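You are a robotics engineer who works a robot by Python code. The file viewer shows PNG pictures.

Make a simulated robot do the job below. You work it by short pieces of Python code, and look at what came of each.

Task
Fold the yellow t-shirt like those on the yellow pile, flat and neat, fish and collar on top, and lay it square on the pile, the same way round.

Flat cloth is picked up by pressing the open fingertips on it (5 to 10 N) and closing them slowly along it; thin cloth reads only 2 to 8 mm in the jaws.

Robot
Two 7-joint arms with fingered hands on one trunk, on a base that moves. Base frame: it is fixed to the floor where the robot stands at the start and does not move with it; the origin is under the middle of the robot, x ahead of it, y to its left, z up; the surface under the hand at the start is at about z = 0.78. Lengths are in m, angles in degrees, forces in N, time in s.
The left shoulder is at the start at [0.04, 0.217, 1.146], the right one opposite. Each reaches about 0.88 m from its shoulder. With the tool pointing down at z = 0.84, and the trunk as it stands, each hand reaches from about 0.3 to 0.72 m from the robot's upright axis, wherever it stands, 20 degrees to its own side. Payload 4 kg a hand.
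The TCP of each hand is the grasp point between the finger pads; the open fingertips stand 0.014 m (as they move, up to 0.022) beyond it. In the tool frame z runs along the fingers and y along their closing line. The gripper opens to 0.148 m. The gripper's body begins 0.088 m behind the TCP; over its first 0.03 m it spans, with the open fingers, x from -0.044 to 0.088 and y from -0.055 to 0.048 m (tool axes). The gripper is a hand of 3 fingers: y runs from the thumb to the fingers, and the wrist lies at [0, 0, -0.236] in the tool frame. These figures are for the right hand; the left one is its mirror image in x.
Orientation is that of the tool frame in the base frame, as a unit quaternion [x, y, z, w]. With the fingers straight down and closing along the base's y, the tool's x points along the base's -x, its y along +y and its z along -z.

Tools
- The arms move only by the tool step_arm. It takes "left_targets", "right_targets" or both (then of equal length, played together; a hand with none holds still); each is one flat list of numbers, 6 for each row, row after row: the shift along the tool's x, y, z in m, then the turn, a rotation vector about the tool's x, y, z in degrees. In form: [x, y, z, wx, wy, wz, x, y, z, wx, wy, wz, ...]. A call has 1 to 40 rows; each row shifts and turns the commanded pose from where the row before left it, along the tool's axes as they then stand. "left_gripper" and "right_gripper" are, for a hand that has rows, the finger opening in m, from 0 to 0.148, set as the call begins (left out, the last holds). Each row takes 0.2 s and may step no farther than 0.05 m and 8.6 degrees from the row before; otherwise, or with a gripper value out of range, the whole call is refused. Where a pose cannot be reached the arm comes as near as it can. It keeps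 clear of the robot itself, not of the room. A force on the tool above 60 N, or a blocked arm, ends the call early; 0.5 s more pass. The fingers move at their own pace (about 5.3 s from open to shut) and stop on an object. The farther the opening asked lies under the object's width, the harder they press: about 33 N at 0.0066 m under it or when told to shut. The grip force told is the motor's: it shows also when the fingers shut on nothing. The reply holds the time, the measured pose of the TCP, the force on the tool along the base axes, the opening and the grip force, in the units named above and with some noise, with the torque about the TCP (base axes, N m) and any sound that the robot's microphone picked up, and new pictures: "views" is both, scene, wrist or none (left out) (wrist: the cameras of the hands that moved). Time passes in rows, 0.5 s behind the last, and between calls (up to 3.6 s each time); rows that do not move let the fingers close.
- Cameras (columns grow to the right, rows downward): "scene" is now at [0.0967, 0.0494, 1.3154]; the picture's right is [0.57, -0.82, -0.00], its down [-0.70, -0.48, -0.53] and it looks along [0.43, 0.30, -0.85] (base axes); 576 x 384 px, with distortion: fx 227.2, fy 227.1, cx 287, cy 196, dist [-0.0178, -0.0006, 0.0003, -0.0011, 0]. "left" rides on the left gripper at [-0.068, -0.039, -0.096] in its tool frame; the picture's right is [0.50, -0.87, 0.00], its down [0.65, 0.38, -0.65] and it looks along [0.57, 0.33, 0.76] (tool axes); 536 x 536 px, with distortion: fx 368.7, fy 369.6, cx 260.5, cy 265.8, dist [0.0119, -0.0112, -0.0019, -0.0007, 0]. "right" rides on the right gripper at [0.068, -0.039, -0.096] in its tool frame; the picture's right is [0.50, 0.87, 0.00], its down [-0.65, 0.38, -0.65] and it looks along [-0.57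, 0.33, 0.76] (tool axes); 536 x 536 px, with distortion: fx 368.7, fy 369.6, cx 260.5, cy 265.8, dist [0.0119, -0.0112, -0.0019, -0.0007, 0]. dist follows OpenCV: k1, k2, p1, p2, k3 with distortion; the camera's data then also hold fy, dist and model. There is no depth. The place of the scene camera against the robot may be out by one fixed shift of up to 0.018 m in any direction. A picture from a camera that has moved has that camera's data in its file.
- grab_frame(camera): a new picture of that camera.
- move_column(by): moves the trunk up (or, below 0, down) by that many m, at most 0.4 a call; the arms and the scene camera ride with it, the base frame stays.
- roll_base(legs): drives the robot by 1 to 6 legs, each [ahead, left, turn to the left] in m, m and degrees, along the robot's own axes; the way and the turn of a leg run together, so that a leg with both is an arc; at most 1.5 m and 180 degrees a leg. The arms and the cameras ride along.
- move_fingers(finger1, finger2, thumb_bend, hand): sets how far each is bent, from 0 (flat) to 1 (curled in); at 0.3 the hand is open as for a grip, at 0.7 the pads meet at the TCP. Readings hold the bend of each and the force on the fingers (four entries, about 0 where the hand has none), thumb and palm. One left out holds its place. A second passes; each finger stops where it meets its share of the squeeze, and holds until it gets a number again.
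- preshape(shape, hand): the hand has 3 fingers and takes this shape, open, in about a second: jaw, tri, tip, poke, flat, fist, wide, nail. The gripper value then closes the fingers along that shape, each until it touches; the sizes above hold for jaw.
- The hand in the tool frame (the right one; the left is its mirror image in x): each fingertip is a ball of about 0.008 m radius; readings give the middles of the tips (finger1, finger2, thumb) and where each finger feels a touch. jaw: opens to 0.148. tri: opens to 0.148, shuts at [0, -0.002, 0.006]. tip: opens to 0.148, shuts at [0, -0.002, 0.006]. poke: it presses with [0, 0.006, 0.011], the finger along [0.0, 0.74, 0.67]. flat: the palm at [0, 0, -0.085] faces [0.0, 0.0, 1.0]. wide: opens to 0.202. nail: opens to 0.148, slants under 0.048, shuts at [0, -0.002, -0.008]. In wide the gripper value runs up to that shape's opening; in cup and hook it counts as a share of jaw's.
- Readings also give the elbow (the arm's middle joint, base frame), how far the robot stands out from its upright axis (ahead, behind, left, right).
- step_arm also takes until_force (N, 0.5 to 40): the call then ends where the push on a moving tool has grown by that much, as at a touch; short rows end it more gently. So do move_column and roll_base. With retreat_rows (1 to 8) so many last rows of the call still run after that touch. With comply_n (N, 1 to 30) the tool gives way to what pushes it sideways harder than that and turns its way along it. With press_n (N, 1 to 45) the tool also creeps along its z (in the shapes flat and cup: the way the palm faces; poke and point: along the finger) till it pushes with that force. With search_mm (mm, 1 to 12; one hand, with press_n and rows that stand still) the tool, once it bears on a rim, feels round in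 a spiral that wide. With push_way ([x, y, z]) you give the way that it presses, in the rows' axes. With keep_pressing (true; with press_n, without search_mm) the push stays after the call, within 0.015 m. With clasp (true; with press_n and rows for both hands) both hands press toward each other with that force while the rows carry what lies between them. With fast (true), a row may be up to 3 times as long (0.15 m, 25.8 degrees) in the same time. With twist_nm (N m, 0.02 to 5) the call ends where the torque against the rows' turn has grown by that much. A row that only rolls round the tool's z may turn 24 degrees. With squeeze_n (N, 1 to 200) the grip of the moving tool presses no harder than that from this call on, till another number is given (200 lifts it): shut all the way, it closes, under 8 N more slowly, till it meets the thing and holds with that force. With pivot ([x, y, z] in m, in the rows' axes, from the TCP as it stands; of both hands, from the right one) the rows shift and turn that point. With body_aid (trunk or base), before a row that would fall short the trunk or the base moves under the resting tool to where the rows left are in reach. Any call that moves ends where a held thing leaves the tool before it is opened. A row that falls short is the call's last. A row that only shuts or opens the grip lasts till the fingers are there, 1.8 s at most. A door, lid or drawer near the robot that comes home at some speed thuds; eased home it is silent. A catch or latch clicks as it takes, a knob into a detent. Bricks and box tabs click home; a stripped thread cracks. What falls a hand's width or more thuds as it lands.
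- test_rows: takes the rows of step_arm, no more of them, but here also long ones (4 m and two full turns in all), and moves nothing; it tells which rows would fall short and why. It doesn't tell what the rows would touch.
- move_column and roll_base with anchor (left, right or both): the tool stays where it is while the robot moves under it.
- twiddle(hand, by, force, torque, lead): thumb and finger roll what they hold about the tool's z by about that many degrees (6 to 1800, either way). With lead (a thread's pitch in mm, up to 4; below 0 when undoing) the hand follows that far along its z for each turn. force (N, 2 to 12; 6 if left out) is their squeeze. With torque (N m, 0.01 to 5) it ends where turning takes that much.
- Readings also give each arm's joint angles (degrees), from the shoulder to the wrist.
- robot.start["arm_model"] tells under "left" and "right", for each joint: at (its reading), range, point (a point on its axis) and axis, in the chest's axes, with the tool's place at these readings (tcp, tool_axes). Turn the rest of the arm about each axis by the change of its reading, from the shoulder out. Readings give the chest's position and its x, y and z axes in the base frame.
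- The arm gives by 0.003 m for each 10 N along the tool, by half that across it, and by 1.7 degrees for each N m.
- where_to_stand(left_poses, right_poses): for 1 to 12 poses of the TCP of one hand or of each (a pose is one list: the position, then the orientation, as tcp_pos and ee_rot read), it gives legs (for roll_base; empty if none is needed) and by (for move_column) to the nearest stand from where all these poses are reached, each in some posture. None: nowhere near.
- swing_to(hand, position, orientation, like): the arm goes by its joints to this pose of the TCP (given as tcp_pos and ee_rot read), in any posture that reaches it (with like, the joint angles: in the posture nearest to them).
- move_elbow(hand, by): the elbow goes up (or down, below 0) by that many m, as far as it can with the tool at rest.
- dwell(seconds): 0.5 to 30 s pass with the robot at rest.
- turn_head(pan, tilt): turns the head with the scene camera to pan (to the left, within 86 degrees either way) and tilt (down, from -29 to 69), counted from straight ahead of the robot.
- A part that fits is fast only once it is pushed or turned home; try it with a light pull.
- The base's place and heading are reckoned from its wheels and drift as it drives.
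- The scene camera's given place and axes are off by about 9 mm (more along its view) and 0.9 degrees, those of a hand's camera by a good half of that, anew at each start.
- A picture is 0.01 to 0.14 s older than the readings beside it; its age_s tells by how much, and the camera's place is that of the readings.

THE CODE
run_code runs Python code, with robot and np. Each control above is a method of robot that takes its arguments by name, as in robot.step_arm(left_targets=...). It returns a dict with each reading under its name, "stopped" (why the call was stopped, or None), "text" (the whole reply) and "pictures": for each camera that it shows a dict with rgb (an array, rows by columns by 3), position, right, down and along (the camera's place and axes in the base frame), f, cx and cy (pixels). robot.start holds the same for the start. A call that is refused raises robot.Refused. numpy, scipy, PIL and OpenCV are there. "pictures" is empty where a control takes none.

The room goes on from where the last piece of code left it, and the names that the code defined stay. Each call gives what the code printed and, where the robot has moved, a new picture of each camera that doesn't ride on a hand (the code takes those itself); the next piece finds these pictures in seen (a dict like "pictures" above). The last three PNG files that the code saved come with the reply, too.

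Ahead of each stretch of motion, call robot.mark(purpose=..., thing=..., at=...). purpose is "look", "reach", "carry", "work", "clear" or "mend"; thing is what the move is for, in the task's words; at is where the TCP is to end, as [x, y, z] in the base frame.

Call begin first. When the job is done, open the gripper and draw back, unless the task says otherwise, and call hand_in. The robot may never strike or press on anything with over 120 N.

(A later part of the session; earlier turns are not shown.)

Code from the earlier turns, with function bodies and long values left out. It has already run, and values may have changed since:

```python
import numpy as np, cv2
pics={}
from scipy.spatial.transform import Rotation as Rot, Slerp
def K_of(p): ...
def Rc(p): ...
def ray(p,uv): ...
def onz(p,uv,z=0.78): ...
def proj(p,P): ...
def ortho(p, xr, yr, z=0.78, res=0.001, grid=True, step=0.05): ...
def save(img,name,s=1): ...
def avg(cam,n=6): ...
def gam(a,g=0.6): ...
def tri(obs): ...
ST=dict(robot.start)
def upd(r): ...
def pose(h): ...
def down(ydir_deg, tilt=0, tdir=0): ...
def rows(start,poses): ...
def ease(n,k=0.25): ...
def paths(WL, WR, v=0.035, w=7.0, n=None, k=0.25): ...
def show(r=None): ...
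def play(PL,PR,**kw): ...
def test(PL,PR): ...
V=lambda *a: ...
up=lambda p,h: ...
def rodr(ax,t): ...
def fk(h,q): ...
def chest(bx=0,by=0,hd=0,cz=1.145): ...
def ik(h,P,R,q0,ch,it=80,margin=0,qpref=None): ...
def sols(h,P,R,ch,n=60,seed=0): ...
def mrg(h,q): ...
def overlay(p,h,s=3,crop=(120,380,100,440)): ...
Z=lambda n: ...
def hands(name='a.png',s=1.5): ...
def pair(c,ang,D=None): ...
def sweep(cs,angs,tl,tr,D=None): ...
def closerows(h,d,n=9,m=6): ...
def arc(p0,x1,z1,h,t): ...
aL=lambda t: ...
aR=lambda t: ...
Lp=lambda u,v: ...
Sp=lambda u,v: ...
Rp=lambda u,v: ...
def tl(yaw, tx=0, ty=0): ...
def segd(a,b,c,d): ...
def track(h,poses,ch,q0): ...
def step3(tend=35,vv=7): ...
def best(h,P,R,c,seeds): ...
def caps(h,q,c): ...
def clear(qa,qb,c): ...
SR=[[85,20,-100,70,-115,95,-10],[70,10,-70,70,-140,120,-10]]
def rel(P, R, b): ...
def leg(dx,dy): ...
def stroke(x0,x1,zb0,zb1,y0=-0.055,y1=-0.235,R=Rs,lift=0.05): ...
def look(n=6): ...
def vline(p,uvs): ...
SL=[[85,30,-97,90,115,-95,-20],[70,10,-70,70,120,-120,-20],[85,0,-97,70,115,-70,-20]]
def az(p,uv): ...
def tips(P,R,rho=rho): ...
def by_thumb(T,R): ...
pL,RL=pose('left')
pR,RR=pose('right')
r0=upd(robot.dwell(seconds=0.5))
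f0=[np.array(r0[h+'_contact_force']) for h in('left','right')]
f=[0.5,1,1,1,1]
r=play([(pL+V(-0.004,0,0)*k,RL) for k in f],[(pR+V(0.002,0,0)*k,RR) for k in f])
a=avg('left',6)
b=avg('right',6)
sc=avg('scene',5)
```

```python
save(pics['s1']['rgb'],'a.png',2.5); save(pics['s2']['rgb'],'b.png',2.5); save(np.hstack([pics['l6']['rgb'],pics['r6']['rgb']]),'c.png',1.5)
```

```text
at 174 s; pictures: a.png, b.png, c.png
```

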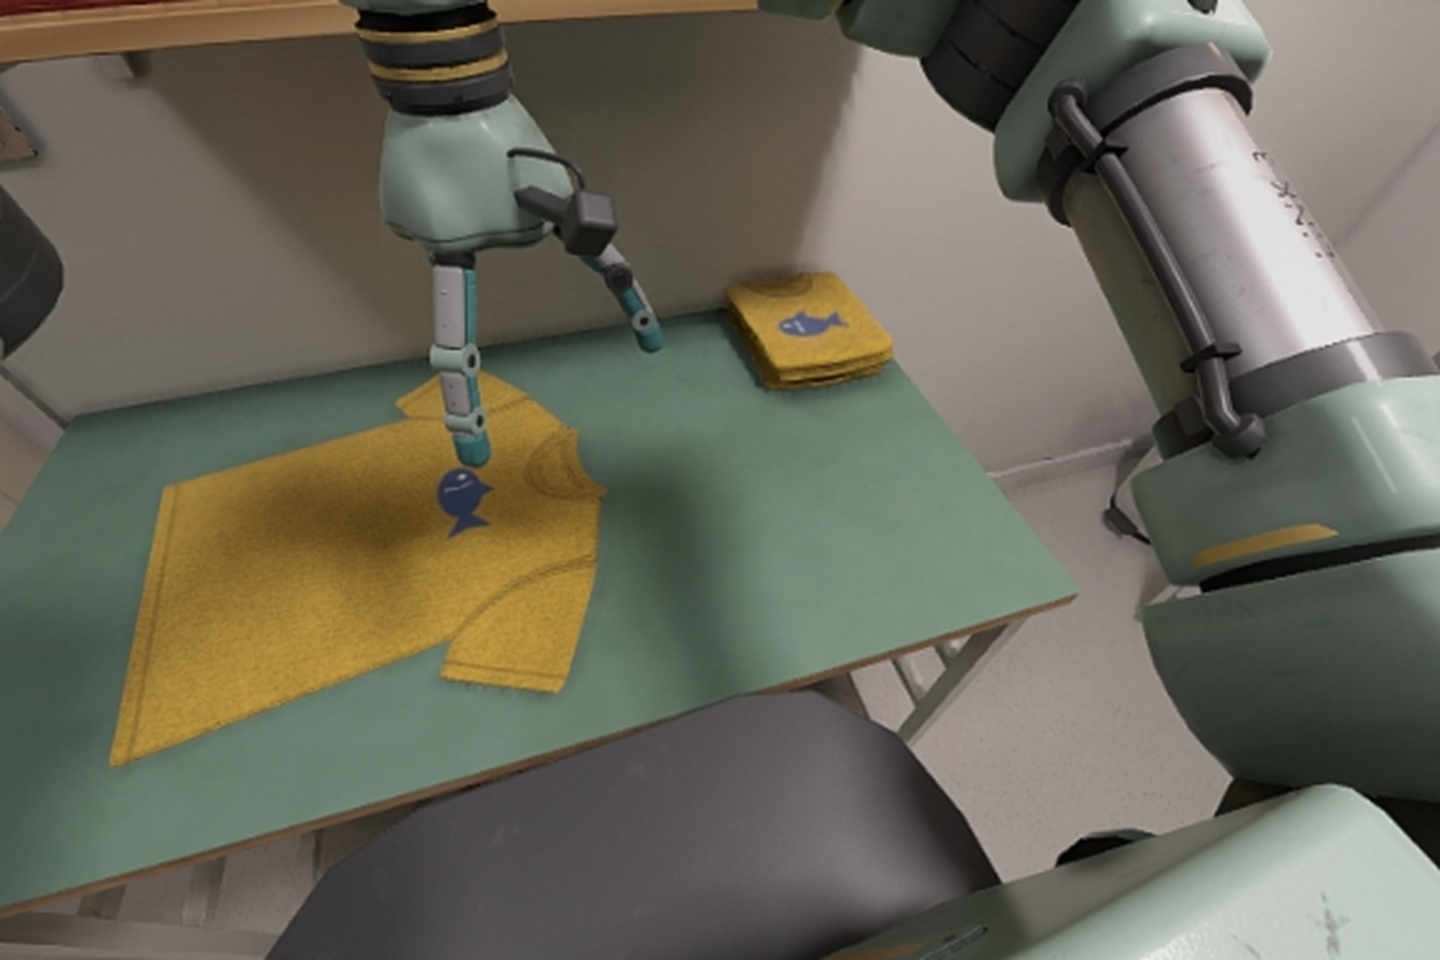

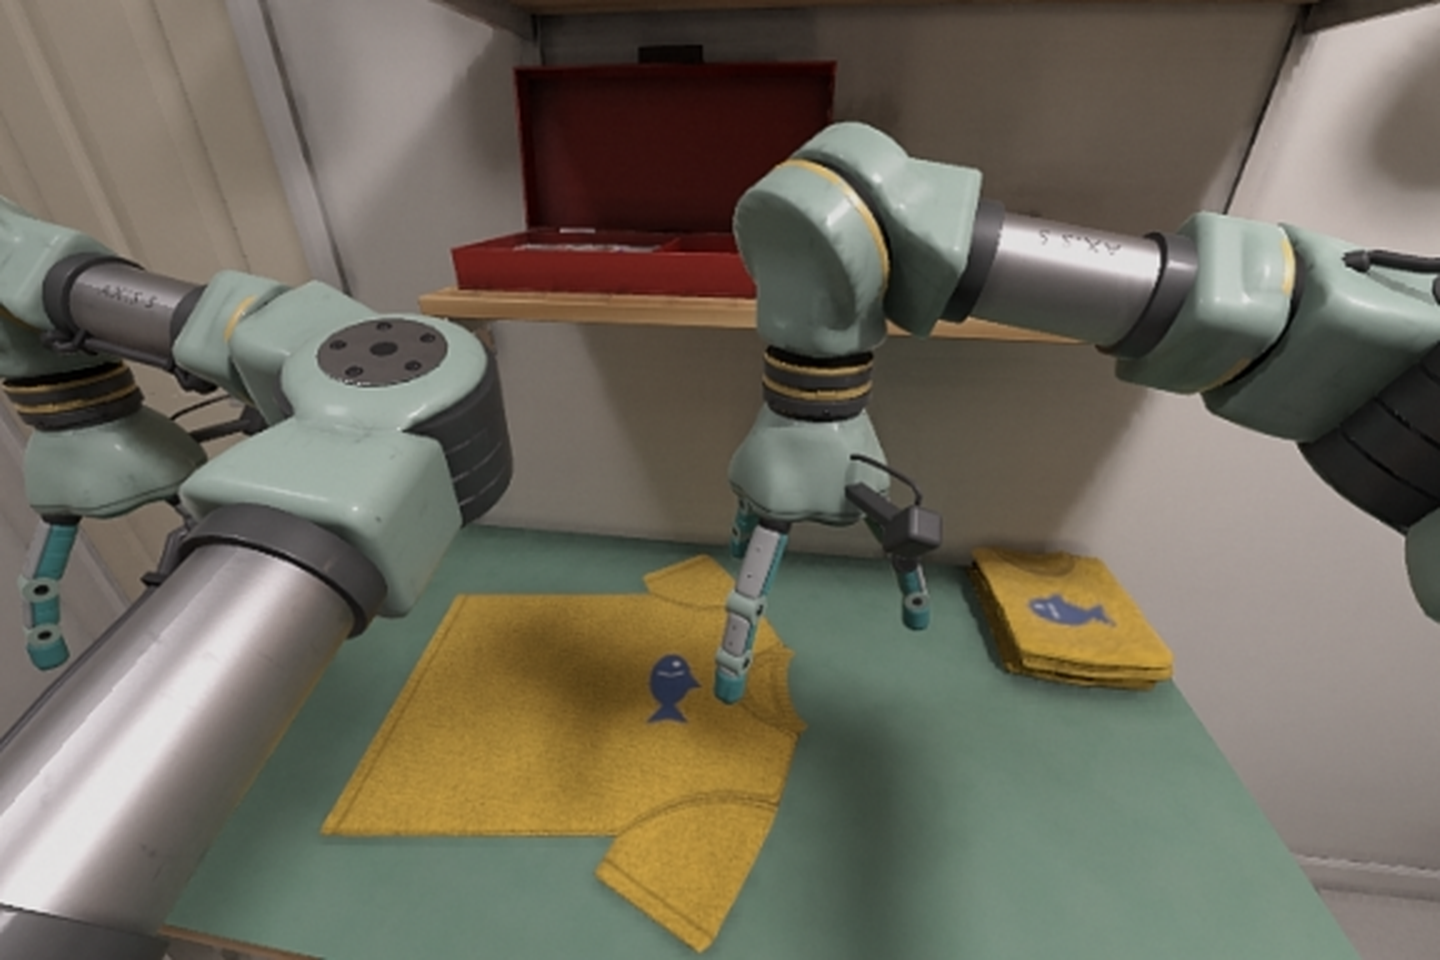

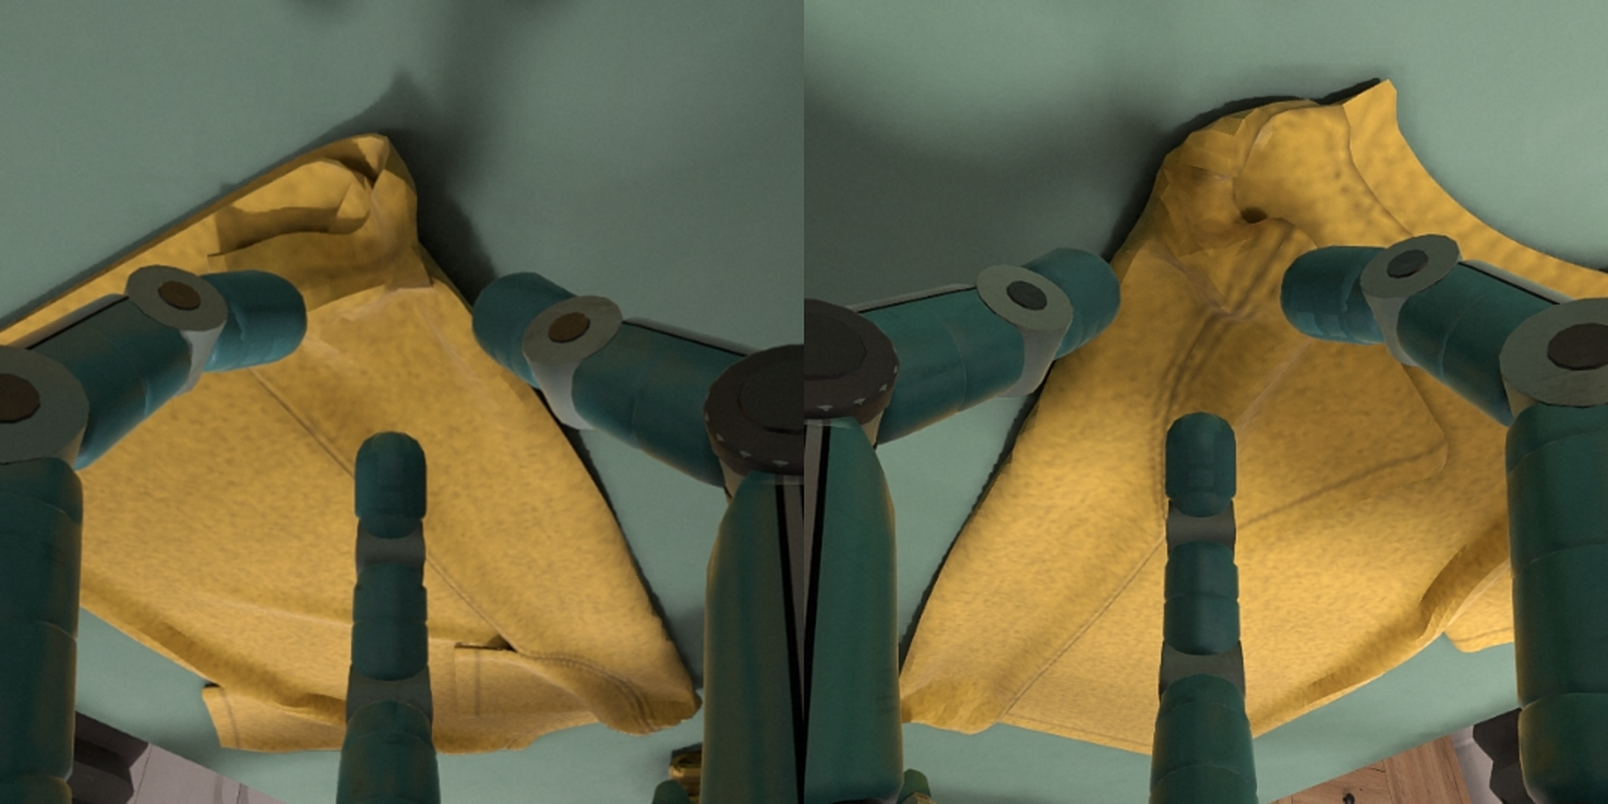

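```python
print(onz(pics['s1'],(1120/2.5,520/2.5),0), onz(pics['s1'],(1145/2.5,615/2.5),0))
RL0=tl(270,18,-30);RR0=tl(270,0,-27)
def pk(c,phi,th,D=0.126,off=(0,0),lam=(0,0)):
    # both hands for package-fold centre c, facing phi, pitch th; off=(forward,down) lead of the left pinch over the right; lam extra inward lean
    Rz=Rot.from_euler('z',phi-90,degrees=True);Rx=Rot.from_euler('x',th+28.5,degrees=True)
    f=Rz.apply([0,1,0]);l=Rz.apply([-1,0,0]);d=l*D/2+f*off[0]/2-V(0,0,off[1]/2)
    RL=Rz*Rx*RL0*Rot.from_euler('y',-lam[0],degrees=True);RR=Rz*Rx*RR0*Rot.from_euler('y',lam[1],degrees=True)
    return (V(*c)+d,RL),(V(*c)-d,RR)
a,b=pk((0.6,0,1),0,90,lam=(10,10));print(a[1].apply([0,0,1]).round(2),b[1].apply([0,0,1]).round(2),a[1].apply([0,1,0]).round(2),b[1].apply([0,1,0]).round(2))
def shelfgap(h,q,c):
    g=9
    for a,b,r in caps(h,q,c):
        for t in np.linspace(0,1,8):
            p=a+(b-a)*t
            dx=max(0,0.669+0.058*p[1]-p[0]);dz=max(0,1.23-p[2],p[2]-1.26)
            g=min(g,np.hypot(dx,dz)-r)
            for y0,y1 in((-0.54,-0.515),(0.275,0.305)):
                dy=max(0,y0-p[1],p[1]-y1);dx=max(0,0.655+(0.045 if y0>0 else 0)-p[0]);dz=max(0,1.195-p[2])
                g=min(g,np.sqrt(dx*dx+dy*dy+dz*dz)-r)
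    return g
def check(PL,PR,c,qL=None,qR=None,every=2):
    qL=ST['left_joint angles'] if qL is None else qL;qR=ST['right_joint angles'] if qR is None else qR
    for i,(a,b) in enumerate(zip(PL,PR)):
        qL,eL,pL=ik('left',*a,qL,c,margin=2);qR,eR,pR=ik('right',*b,qR,c,margin=2)
        if i%every==0 or i==len(PL)-1:
            print(i,((a[0]+b[0])/2).round(3),'e %.3f %.3f'%(eL,eR),'shelf %.3f %.3f'%(shelfgap('left',qL,c),shelfgap('right',qR,c)),'arm %.3f'%clear(qL,qR,c),qL.round().astype(int),qR.round().astype(int))
    return qL,qR
c0=chest(0.0394,-0.0052,29,1.149)
K=[pk((0.62,0.005,0.875),84,-8,off=(-0.008,0.003)),pk((0.585,0.045,0.93),70,22,off=(-0.006,0.005)),pk((0.56,0.085,0.995),57,48,off=(-0.003,0.007)),pk((0.55,0.11,1.06),46,68,off=(0,0.007))]
WL=[pose('left')]+[k[0] for k in K];WR=[pose('right')]+[k[1] for k in K]
PL,PR=paths(WL,WR,v=0.02,w=4.5);print(len(PL))
qq=check(PL,PR,c0)
```

```text
[[ 0.64650204 -1.49230696  0.        ]] [[ 0.38127563 -1.31706033  0.        ]]
[ 0.99 -0.1  -0.01] [ 0.98 -0.17  0.03] [-0.01  0.07 -1.  ] [ 0.03  0.   -1.  ]
29
0 [ 0.647 -0.011  0.829] e 0.000 0.000 shelf 0.180 0.062 arm 0.033 [ 76 -11 -93  67 101 -61 -27] [  91   21 -121   52 -118  108  -66]
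2 [ 0.641 -0.008  0.839] e 0.000 0.000 shelf 0.169 0.049 arm 0.032 [ 79 -11 -95  69 101 -64 -24] [  92   25 -118   58 -117  106  -62]
4 [ 0.633 -0.004  0.854] e 0.000 0.000 shelf 0.157 0.037 arm 0.031 [ 83 -12 -97  72 102 -68 -20] [  94   31 -114   66 -117  104  -56]
6 [0.622 0.003 0.871] e 0.000 0.000 shelf 0.146 0.028 arm 0.030 [ 88 -13 -99  74 104 -74 -17] [  95   37 -109   75 -115  101  -50]
8 [0.612 0.012 0.888] e 0.000 0.000 shelf 0.145 0.027 arm 0.029 [  93  -14 -101   78  106  -79  -14] [  95   43 -104   83 -115   96  -42]
10 [0.602 0.023 0.902] e 0.000 0.000 shelf 0.152 0.019 arm 0.029 [  97  -15 -103   82  106  -84  -13] [  94   49  -99   91 -114   91  -33]
12 [0.593 0.035 0.916] e 0.000 0.000 shelf 0.162 0.017 arm 0.030 [ 101  -16 -105   86  107  -88  -12] [  92   54  -94   99 -114   85  -24]
14 [0.584 0.046 0.932] e 0.000 0.000 shelf 0.176 0.023 arm 0.030 [ 105  -16 -107   90  107  -92  -11] [  89   58  -90  106 -115   78  -15]
16 [0.575 0.059 0.95 ] e 0.000 0.000 shelf 0.198 0.040 arm 0.030 [ 110  -16 -109   96  105  -95   -8] [  87   62  -86  114 -120   72   -3]
18 [0.567 0.072 0.971] e 0.000 0.000 shelf 0.220 0.063 arm 0.030 [ 114  -16 -111  102  103  -98   -6] [  85   65  -83  121 -127   66   11]
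20 [0.561 0.084 0.992] e 0.000 0.000 shelf 0.230 0.089 arm 0.030 [ 118  -16 -113  107  101 -101   -5] [  83   67  -81  128 -138   63   24]
22 [0.556 0.094 1.015] e 0.000 0.000 shelf 0.223 0.108 arm 0.029 [ 121  -16 -115  112   97 -103   -2] [  81   67  -79  134 -151   65   37]
24 [0.553 0.102 1.035] e 0.000 0.000 shelf 0.216 0.135 arm 0.029 [ 124  -15 -117  117   94 -106   -1] [  63   64  -57  139 -162   76   34]
26 [0.551 0.107 1.05 ] e 0.000 0.016 shelf 0.211 0.124 arm 0.038 [ 125  -15 -118  119   91 -108    0] [  58   63  -49  139 -162   77   32]
28 [0.55 0.11 1.06] e 0.000 0.034 shelf 0.207 0.119 arm 0.053 [ 127  -14 -119  121   90 -109    1] [  47   60  -33  140 -162   82   27]
at 174 s; pictures: none, as the robot has not moved
```

```python
def pk(c,phi,th,D=0.126,off=(0,0),lam=(0,0)):
    Rz=Rot.from_euler('z',phi-90,degrees=True);Rx=Rot.from_euler('x',th+28.5,degrees=True)
    f=Rz.apply([0,1,0]);l=Rz.apply([-1,0,0]);d=l*D/2+f*off[0]/2-V(0,0,off[1]/2)
    RL=Rz*Rx*RL0*Rot.from_euler('y',lam[0],degrees=True);RR=Rz*Rx*RR0*Rot.from_euler('y',-lam[1],degrees=True)
    return (V(*c)+d,RL),(V(*c)-d,RR)
K=[pk((0.615,0.012,0.865),84,-8,off=(-0.008,0.003)),pk((0.572,0.055,0.915),71,18,off=(-0.006,0.005)),pk((0.54,0.095,0.985),59,30,off=(-0.003,0.007)),pk((0.53,0.115,1.06),51,35,off=(0,0.007))]
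WL=[pose('left')]+[k[0] for k in K];WR=[pose('right')]+[k[1] for k in K]
PL,PR=paths(WL,WR,v=0.016,w=4);print(len(PL))
qq=check(PL,PR,c0)
test(PL,PR)
```

```text
29
0 [ 0.647 -0.011  0.827] e 0.000 0.000 shelf 0.181 0.063 arm 0.033 [ 75 -11 -93  67 101 -61 -27] [  90   21 -121   52 -118  108  -66]
2 [ 0.641 -0.007  0.834] e 0.000 0.000 shelf 0.174 0.054 arm 0.032 [ 78 -11 -95  69 101 -63 -24] [  92   25 -118   57 -118  106  -62]
4 [ 0.633 -0.002  0.844] e 0.000 0.000 shelf 0.165 0.044 arm 0.031 [ 81 -11 -97  72 101 -67 -21] [  93   29 -115   64 -117  104  -57]
6 [0.622 0.007 0.857] e 0.000 0.000 shelf 0.157 0.036 arm 0.030 [ 85 -12 -99  75 102 -72 -17] [  94   34 -111   72 -116  101  -51]
8 [0.61  0.017 0.871] e 0.000 0.000 shelf 0.155 0.034 arm 0.029 [  90  -12 -101   79  104  -77  -14] [  94   40 -106   81 -115   97  -43]
10 [0.598 0.028 0.884] e 0.000 0.000 shelf 0.161 0.035 arm 0.029 [  94  -12 -103   83  104  -81  -12] [  93   45 -101   88 -115   93  -35]
12 [0.586 0.04  0.896] e 0.000 0.000 shelf 0.171 0.031 arm 0.030 [  98  -13 -105   88  105  -84  -11] [  92   49  -97   96 -116   88  -26]
14 [0.575 0.052 0.911] e 0.000 0.000 shelf 0.183 0.032 arm 0.030 [ 102  -13 -107   92  105  -88  -10] [  90   54  -92  103 -117   83  -17]
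16 [0.562 0.066 0.931] e 0.000 0.000 shelf 0.197 0.038 arm 0.030 [ 106  -11 -107   98  105  -90  -10] [  90   56  -90  109 -119   81   -7]
18 [0.55  0.081 0.955] e 0.000 0.000 shelf 0.212 0.049 arm 0.030 [ 109   -8 -107  104  104  -92  -10] [  91   56  -88  116 -123   81    3]
20 [0.541 0.094 0.982] e 0.000 0.000 shelf 0.226 0.061 arm 0.030 [ 113   -5 -106  109  104  -93  -13] [  92   57  -86  121 -127   82   13]
22 [0.536 0.103 1.009] e 0.000 0.000 shelf 0.225 0.060 arm 0.029 [ 115   -2 -105  112  105  -94  -16] [  95   56  -84  123 -129   85   18]
24 [0.532 0.109 1.031] e 0.000 0.000 shelf 0.218 0.060 arm 0.029 [ 117    0 -103  113  105  -95  -19] [  97   55  -83  125 -130   88   22]
26 [0.531 0.113 1.049] e 0.000 0.000 shelf 0.210 0.060 arm 0.029 [ 119    2 -102  114  106  -95  -22] [  99   55  -83  126 -130   90   24]
28 [0.53  0.115 1.06 ] e 0.000 0.000 shelf 0.205 0.061 arm 0.030 [ 119    3 -101  114  107  -96  -24] [ 101   54  -82  126 -131   91   25]
every row is in reach
at 174 s; pictures: scene
```

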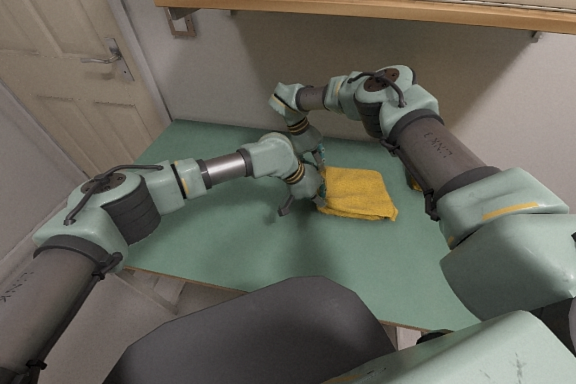

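```python
robot.mark(purpose='carry',thing='folded yellow t-shirt',at=[0.53,0.115,1.06])
WL=[pose('left')]+[k[0] for k in K[:2]];WR=[pose('right')]+[k[1] for k in K[:2]]
PL,PR=paths(WL,WR,v=0.016,w=4);print(len(PL))
r=play(PL,PR);show(r)
pl,pr=hands()
sc=avg('scene',3);save(sc['rgb'],'b.png',2.5)
```

```text
16
stopped: None t 178.3
left [0.5115, 0.0731, 0.9128] z-axis [ 0.34  0.17 -0.93] F [0.3, -0.9, -0.3] open 0.0 grip 32.7 q [104.3, -11.9, -107.7, 94.5, 105.9, -88.2, -9.1] elb [0.322, 0.274, 1.228]
right [0.6313, 0.037, 0.9173] z-axis [ 0.11  0.32 -0.94] F [-0.3, -0.1, -0.3] open 0.0 grip 33.4 q [90.2, 53.7, -91.5, 105.3, -117.6, 82.1, -13.6] elb [0.524, -0.307, 1.15]
base [0.0394, -0.0052, 29.0] chest [0.0462, -0.0092, 1.1489]
   left joints allow a turn about the tool's z of : [170.0, -180.0]
   right joints allow a turn about the tool's z of : [220.0, -160.0]
at 178 s; pictures: scene, a.png, b.png
```

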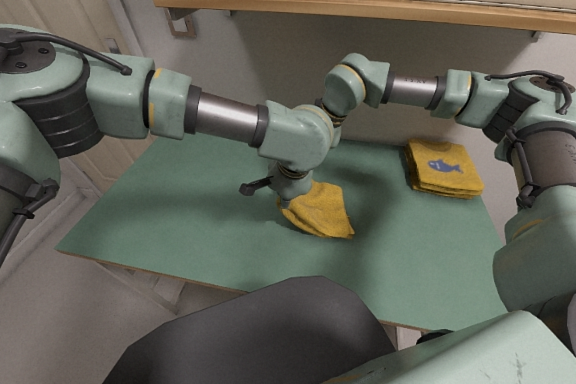

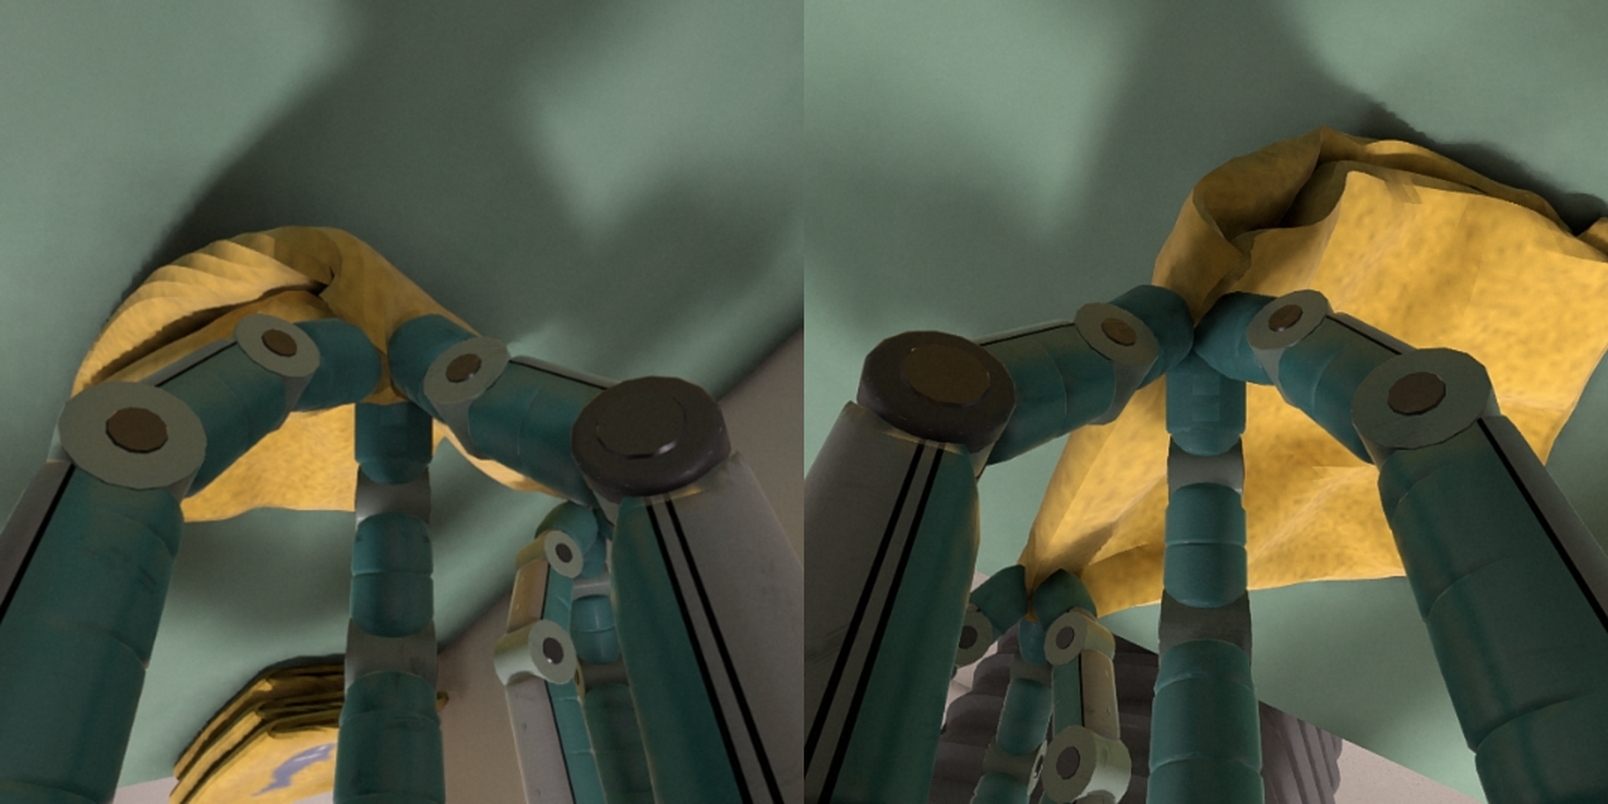

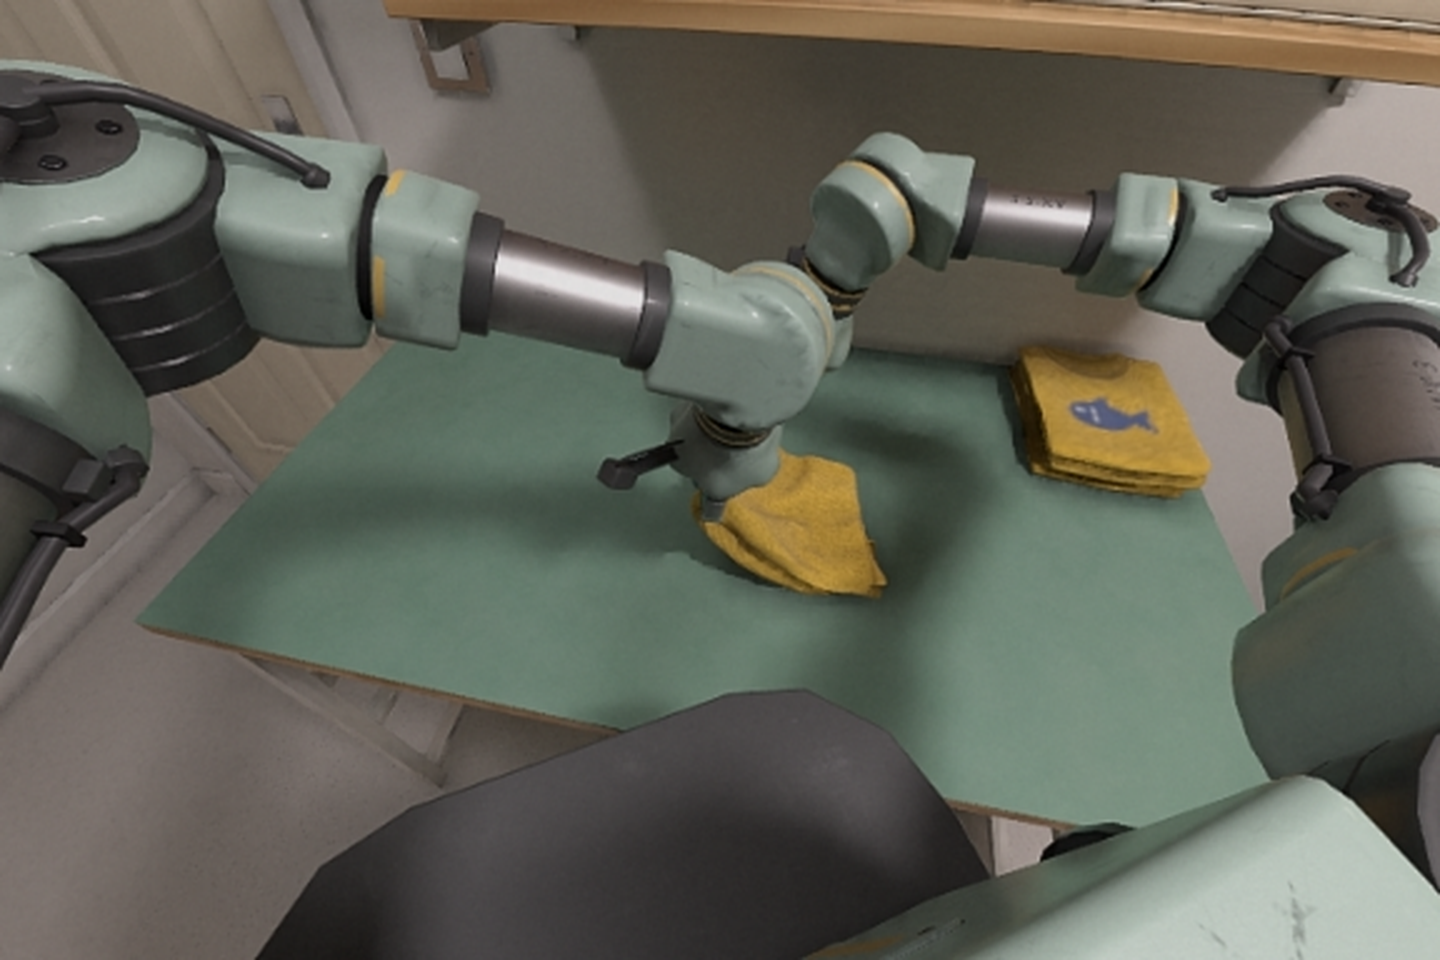

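```python
pics['s20']=avg('scene',6);pics['l20']=pl;pics['r20']=pr
WL=[pose('left')]+[k[0] for k in K[2:]];WR=[pose('right')]+[k[1] for k in K[2:]]
PL,PR=paths(WL,WR,v=0.016,w=4);print(len(PL))
r=play(PL,PR);show(r)
pl,pr=hands()
sc=avg('scene',3);save(sc['rgb'],'b.png',2.5)
```

```text
13
stopped: None t 181.5
left [0.4805, 0.1548, 1.0573] z-axis [ 0.55  0.24 -0.8 ] F [0.0, -1.4, 0.5] open 0.0 grip 32.7 q [121.4, 3.5, -102.0, 115.5, 106.5, -93.8, -24.3] elb [0.252, 0.346, 1.335]
right [0.5792, 0.0758, 1.0627] z-axis [ 0.38  0.45 -0.81] F [-0.3, 0.7, -0.1] open 0.0 grip 33.1 q [100.6, 52.8, -81.2, 125.8, -131.6, 93.2, 25.3] elb [0.521, -0.304, 1.199]
base [0.0394, -0.0052, 29.0] chest [0.0455, -0.0086, 1.1489]
   left joints allow a turn about the tool's z of : [170.0, -210.0]
   right joints allow a turn about the tool's z of : [180.0, -220.0]
at 182 s; pictures: scene, a.png, b.png
```

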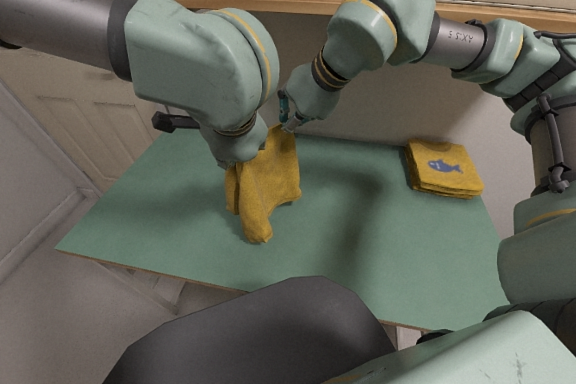

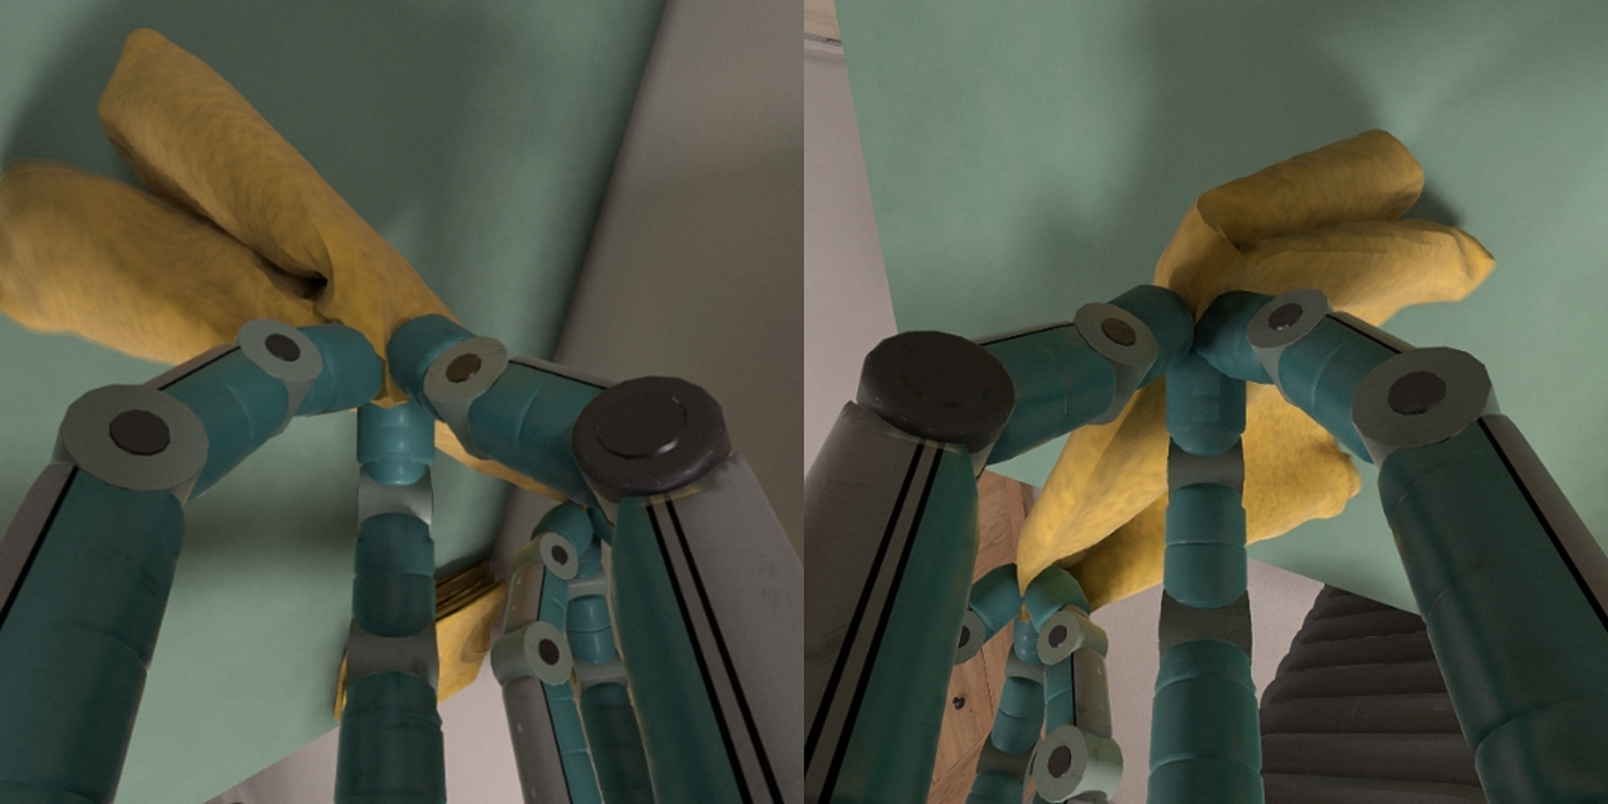

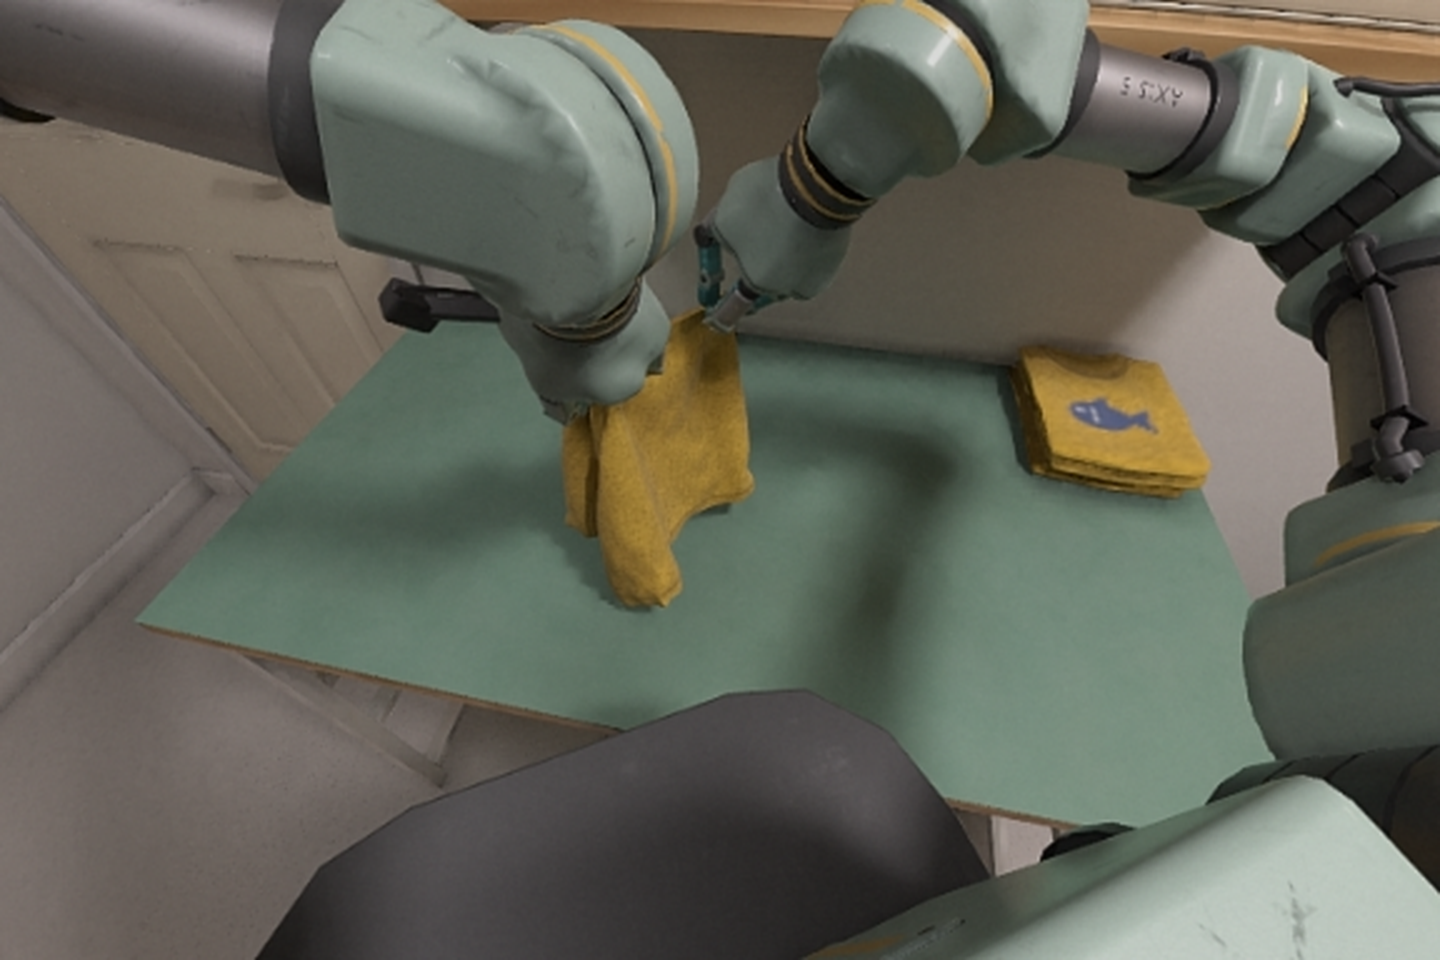

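```python
pl,pr=hands()
sc=avg('scene',5);save(sc['rgb'][90:270,180:360],'b.png',6)
pics['s21']=sc;pics['l21']=pl;pics['r21']=pr
```

```text
at 182 s; pictures: a.png, b.png
```

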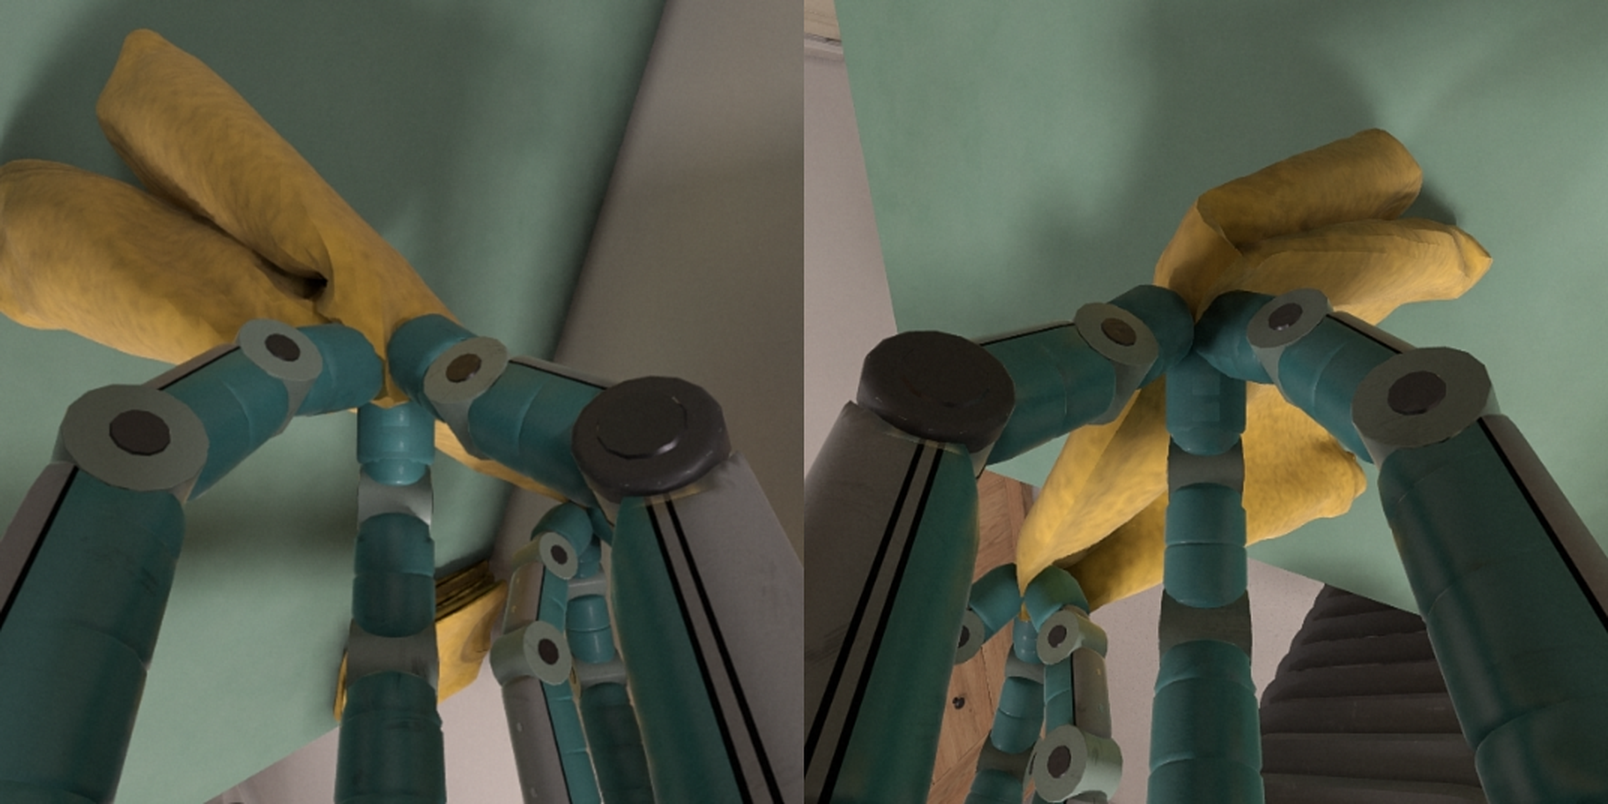

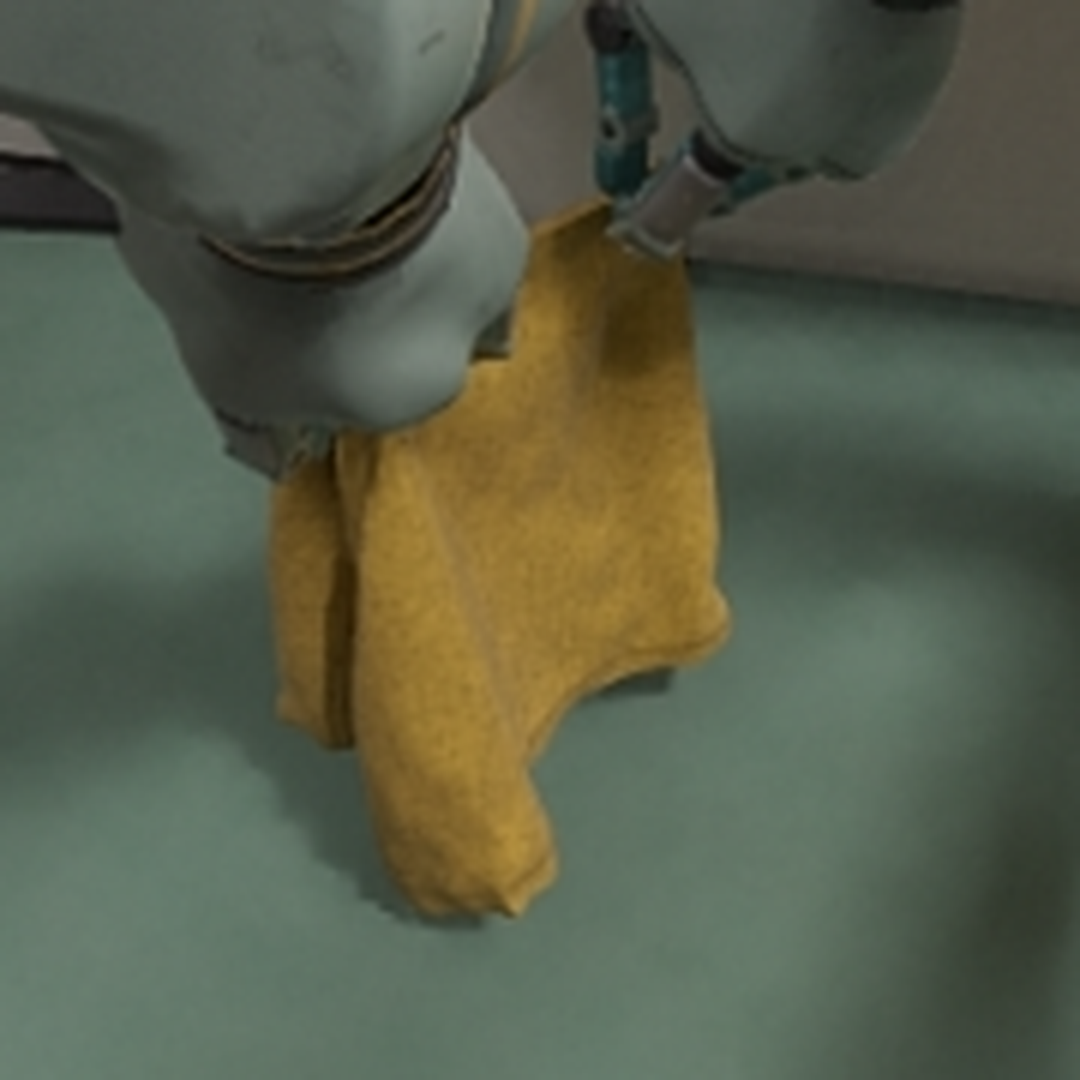

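```python
def loc(P):
    c=(pose('left')[0]+pose('right')[0])/2;return Rot.from_euler('z',-51,degrees=True).apply(np.array(P)-c).round(3)
for n,obs in dict(hemL=[(sc,(265.8,242)),(pr,(374,320))],hemR=[(sc,(301.7,194.2)),(pr,(457.3,173.3))],colL=[(sc,(226.7,209.2)),(pl,(93.3,20))],colL2=[(sc,(236,214.5)),(pl,(66,72))]).items():
    t=tri(obs);print(n,t,loc(t[0] if isinstance(t,tuple) else t))
for n,p,uv in(('colR',pr,(382.7,86.7)),('colR2',pr,(411,120)),('hemL',pl,(0,110)),('hemLb',pl,(20,217))):
    for z in(0.81,0.83): print(n,z,loc(onz(p,uv,z)[0]))
```

```text
hemL (array([0.42912885, 0.10509177, 0.80806091]), [array([2.8, 0.8]), array([-7.3, -1. ])]) [-0.071  0.072 -0.252]
hemR (array([0.58173579, 0.03621634, 0.83446035]), [array([0.7, 0.1]), array([-3.1, -0. ])]) [-0.029 -0.09  -0.226]
colL (array([0.48608147, 0.2257115 , 0.85207382]), [array([ 0.2, -0.1]), array([-0.7, -0.9])]) [ 0.058  0.103 -0.208]
colL2 (array([0.465925  , 0.19364375, 0.86212001]), [array([-0.2,  0.1]), array([0.9, 1. ])]) [ 0.021  0.099 -0.198]
colR 0.81 [ 0.065 -0.104 -0.25 ]
colR 0.83 [ 0.059 -0.105 -0.23 ]
colR2 0.81 [ 0.028 -0.098 -0.25 ]
colR2 0.83 [ 0.025 -0.1   -0.23 ]
hemL 0.81 [-0.025  0.107 -0.25 ]
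hemL 0.83 [-0.024  0.11  -0.23 ]
hemLb 0.81 [-0.087  0.057 -0.25 ]
hemLb 0.83 [-0.082  0.062 -0.23 ]
at 182 s; pictures: none, as the robot has not moved
```

```python
robot.mark(purpose='look',thing='floor beside the table, on the way to the yellow pile',at=[0.53,0.115,1.06])
r=upd(robot.turn_head(pan=-86,tilt=52));p=r['pictures']['scene'];pics['s22']=p
img=p['rgb'].copy()
a=np.linspace(0,2*np.pi,60)
uv=proj(p,np.c_[0.025+0.28*np.cos(a),-0.315+0.28*np.sin(a),0*a])
for u in uv: cv2.circle(img,(int(u[0]),int(u[1])),1,(255,0,0),-1)
save(img,'a.png',2.5)
```

```text
at 184 s; pictures: scene, a.png
```

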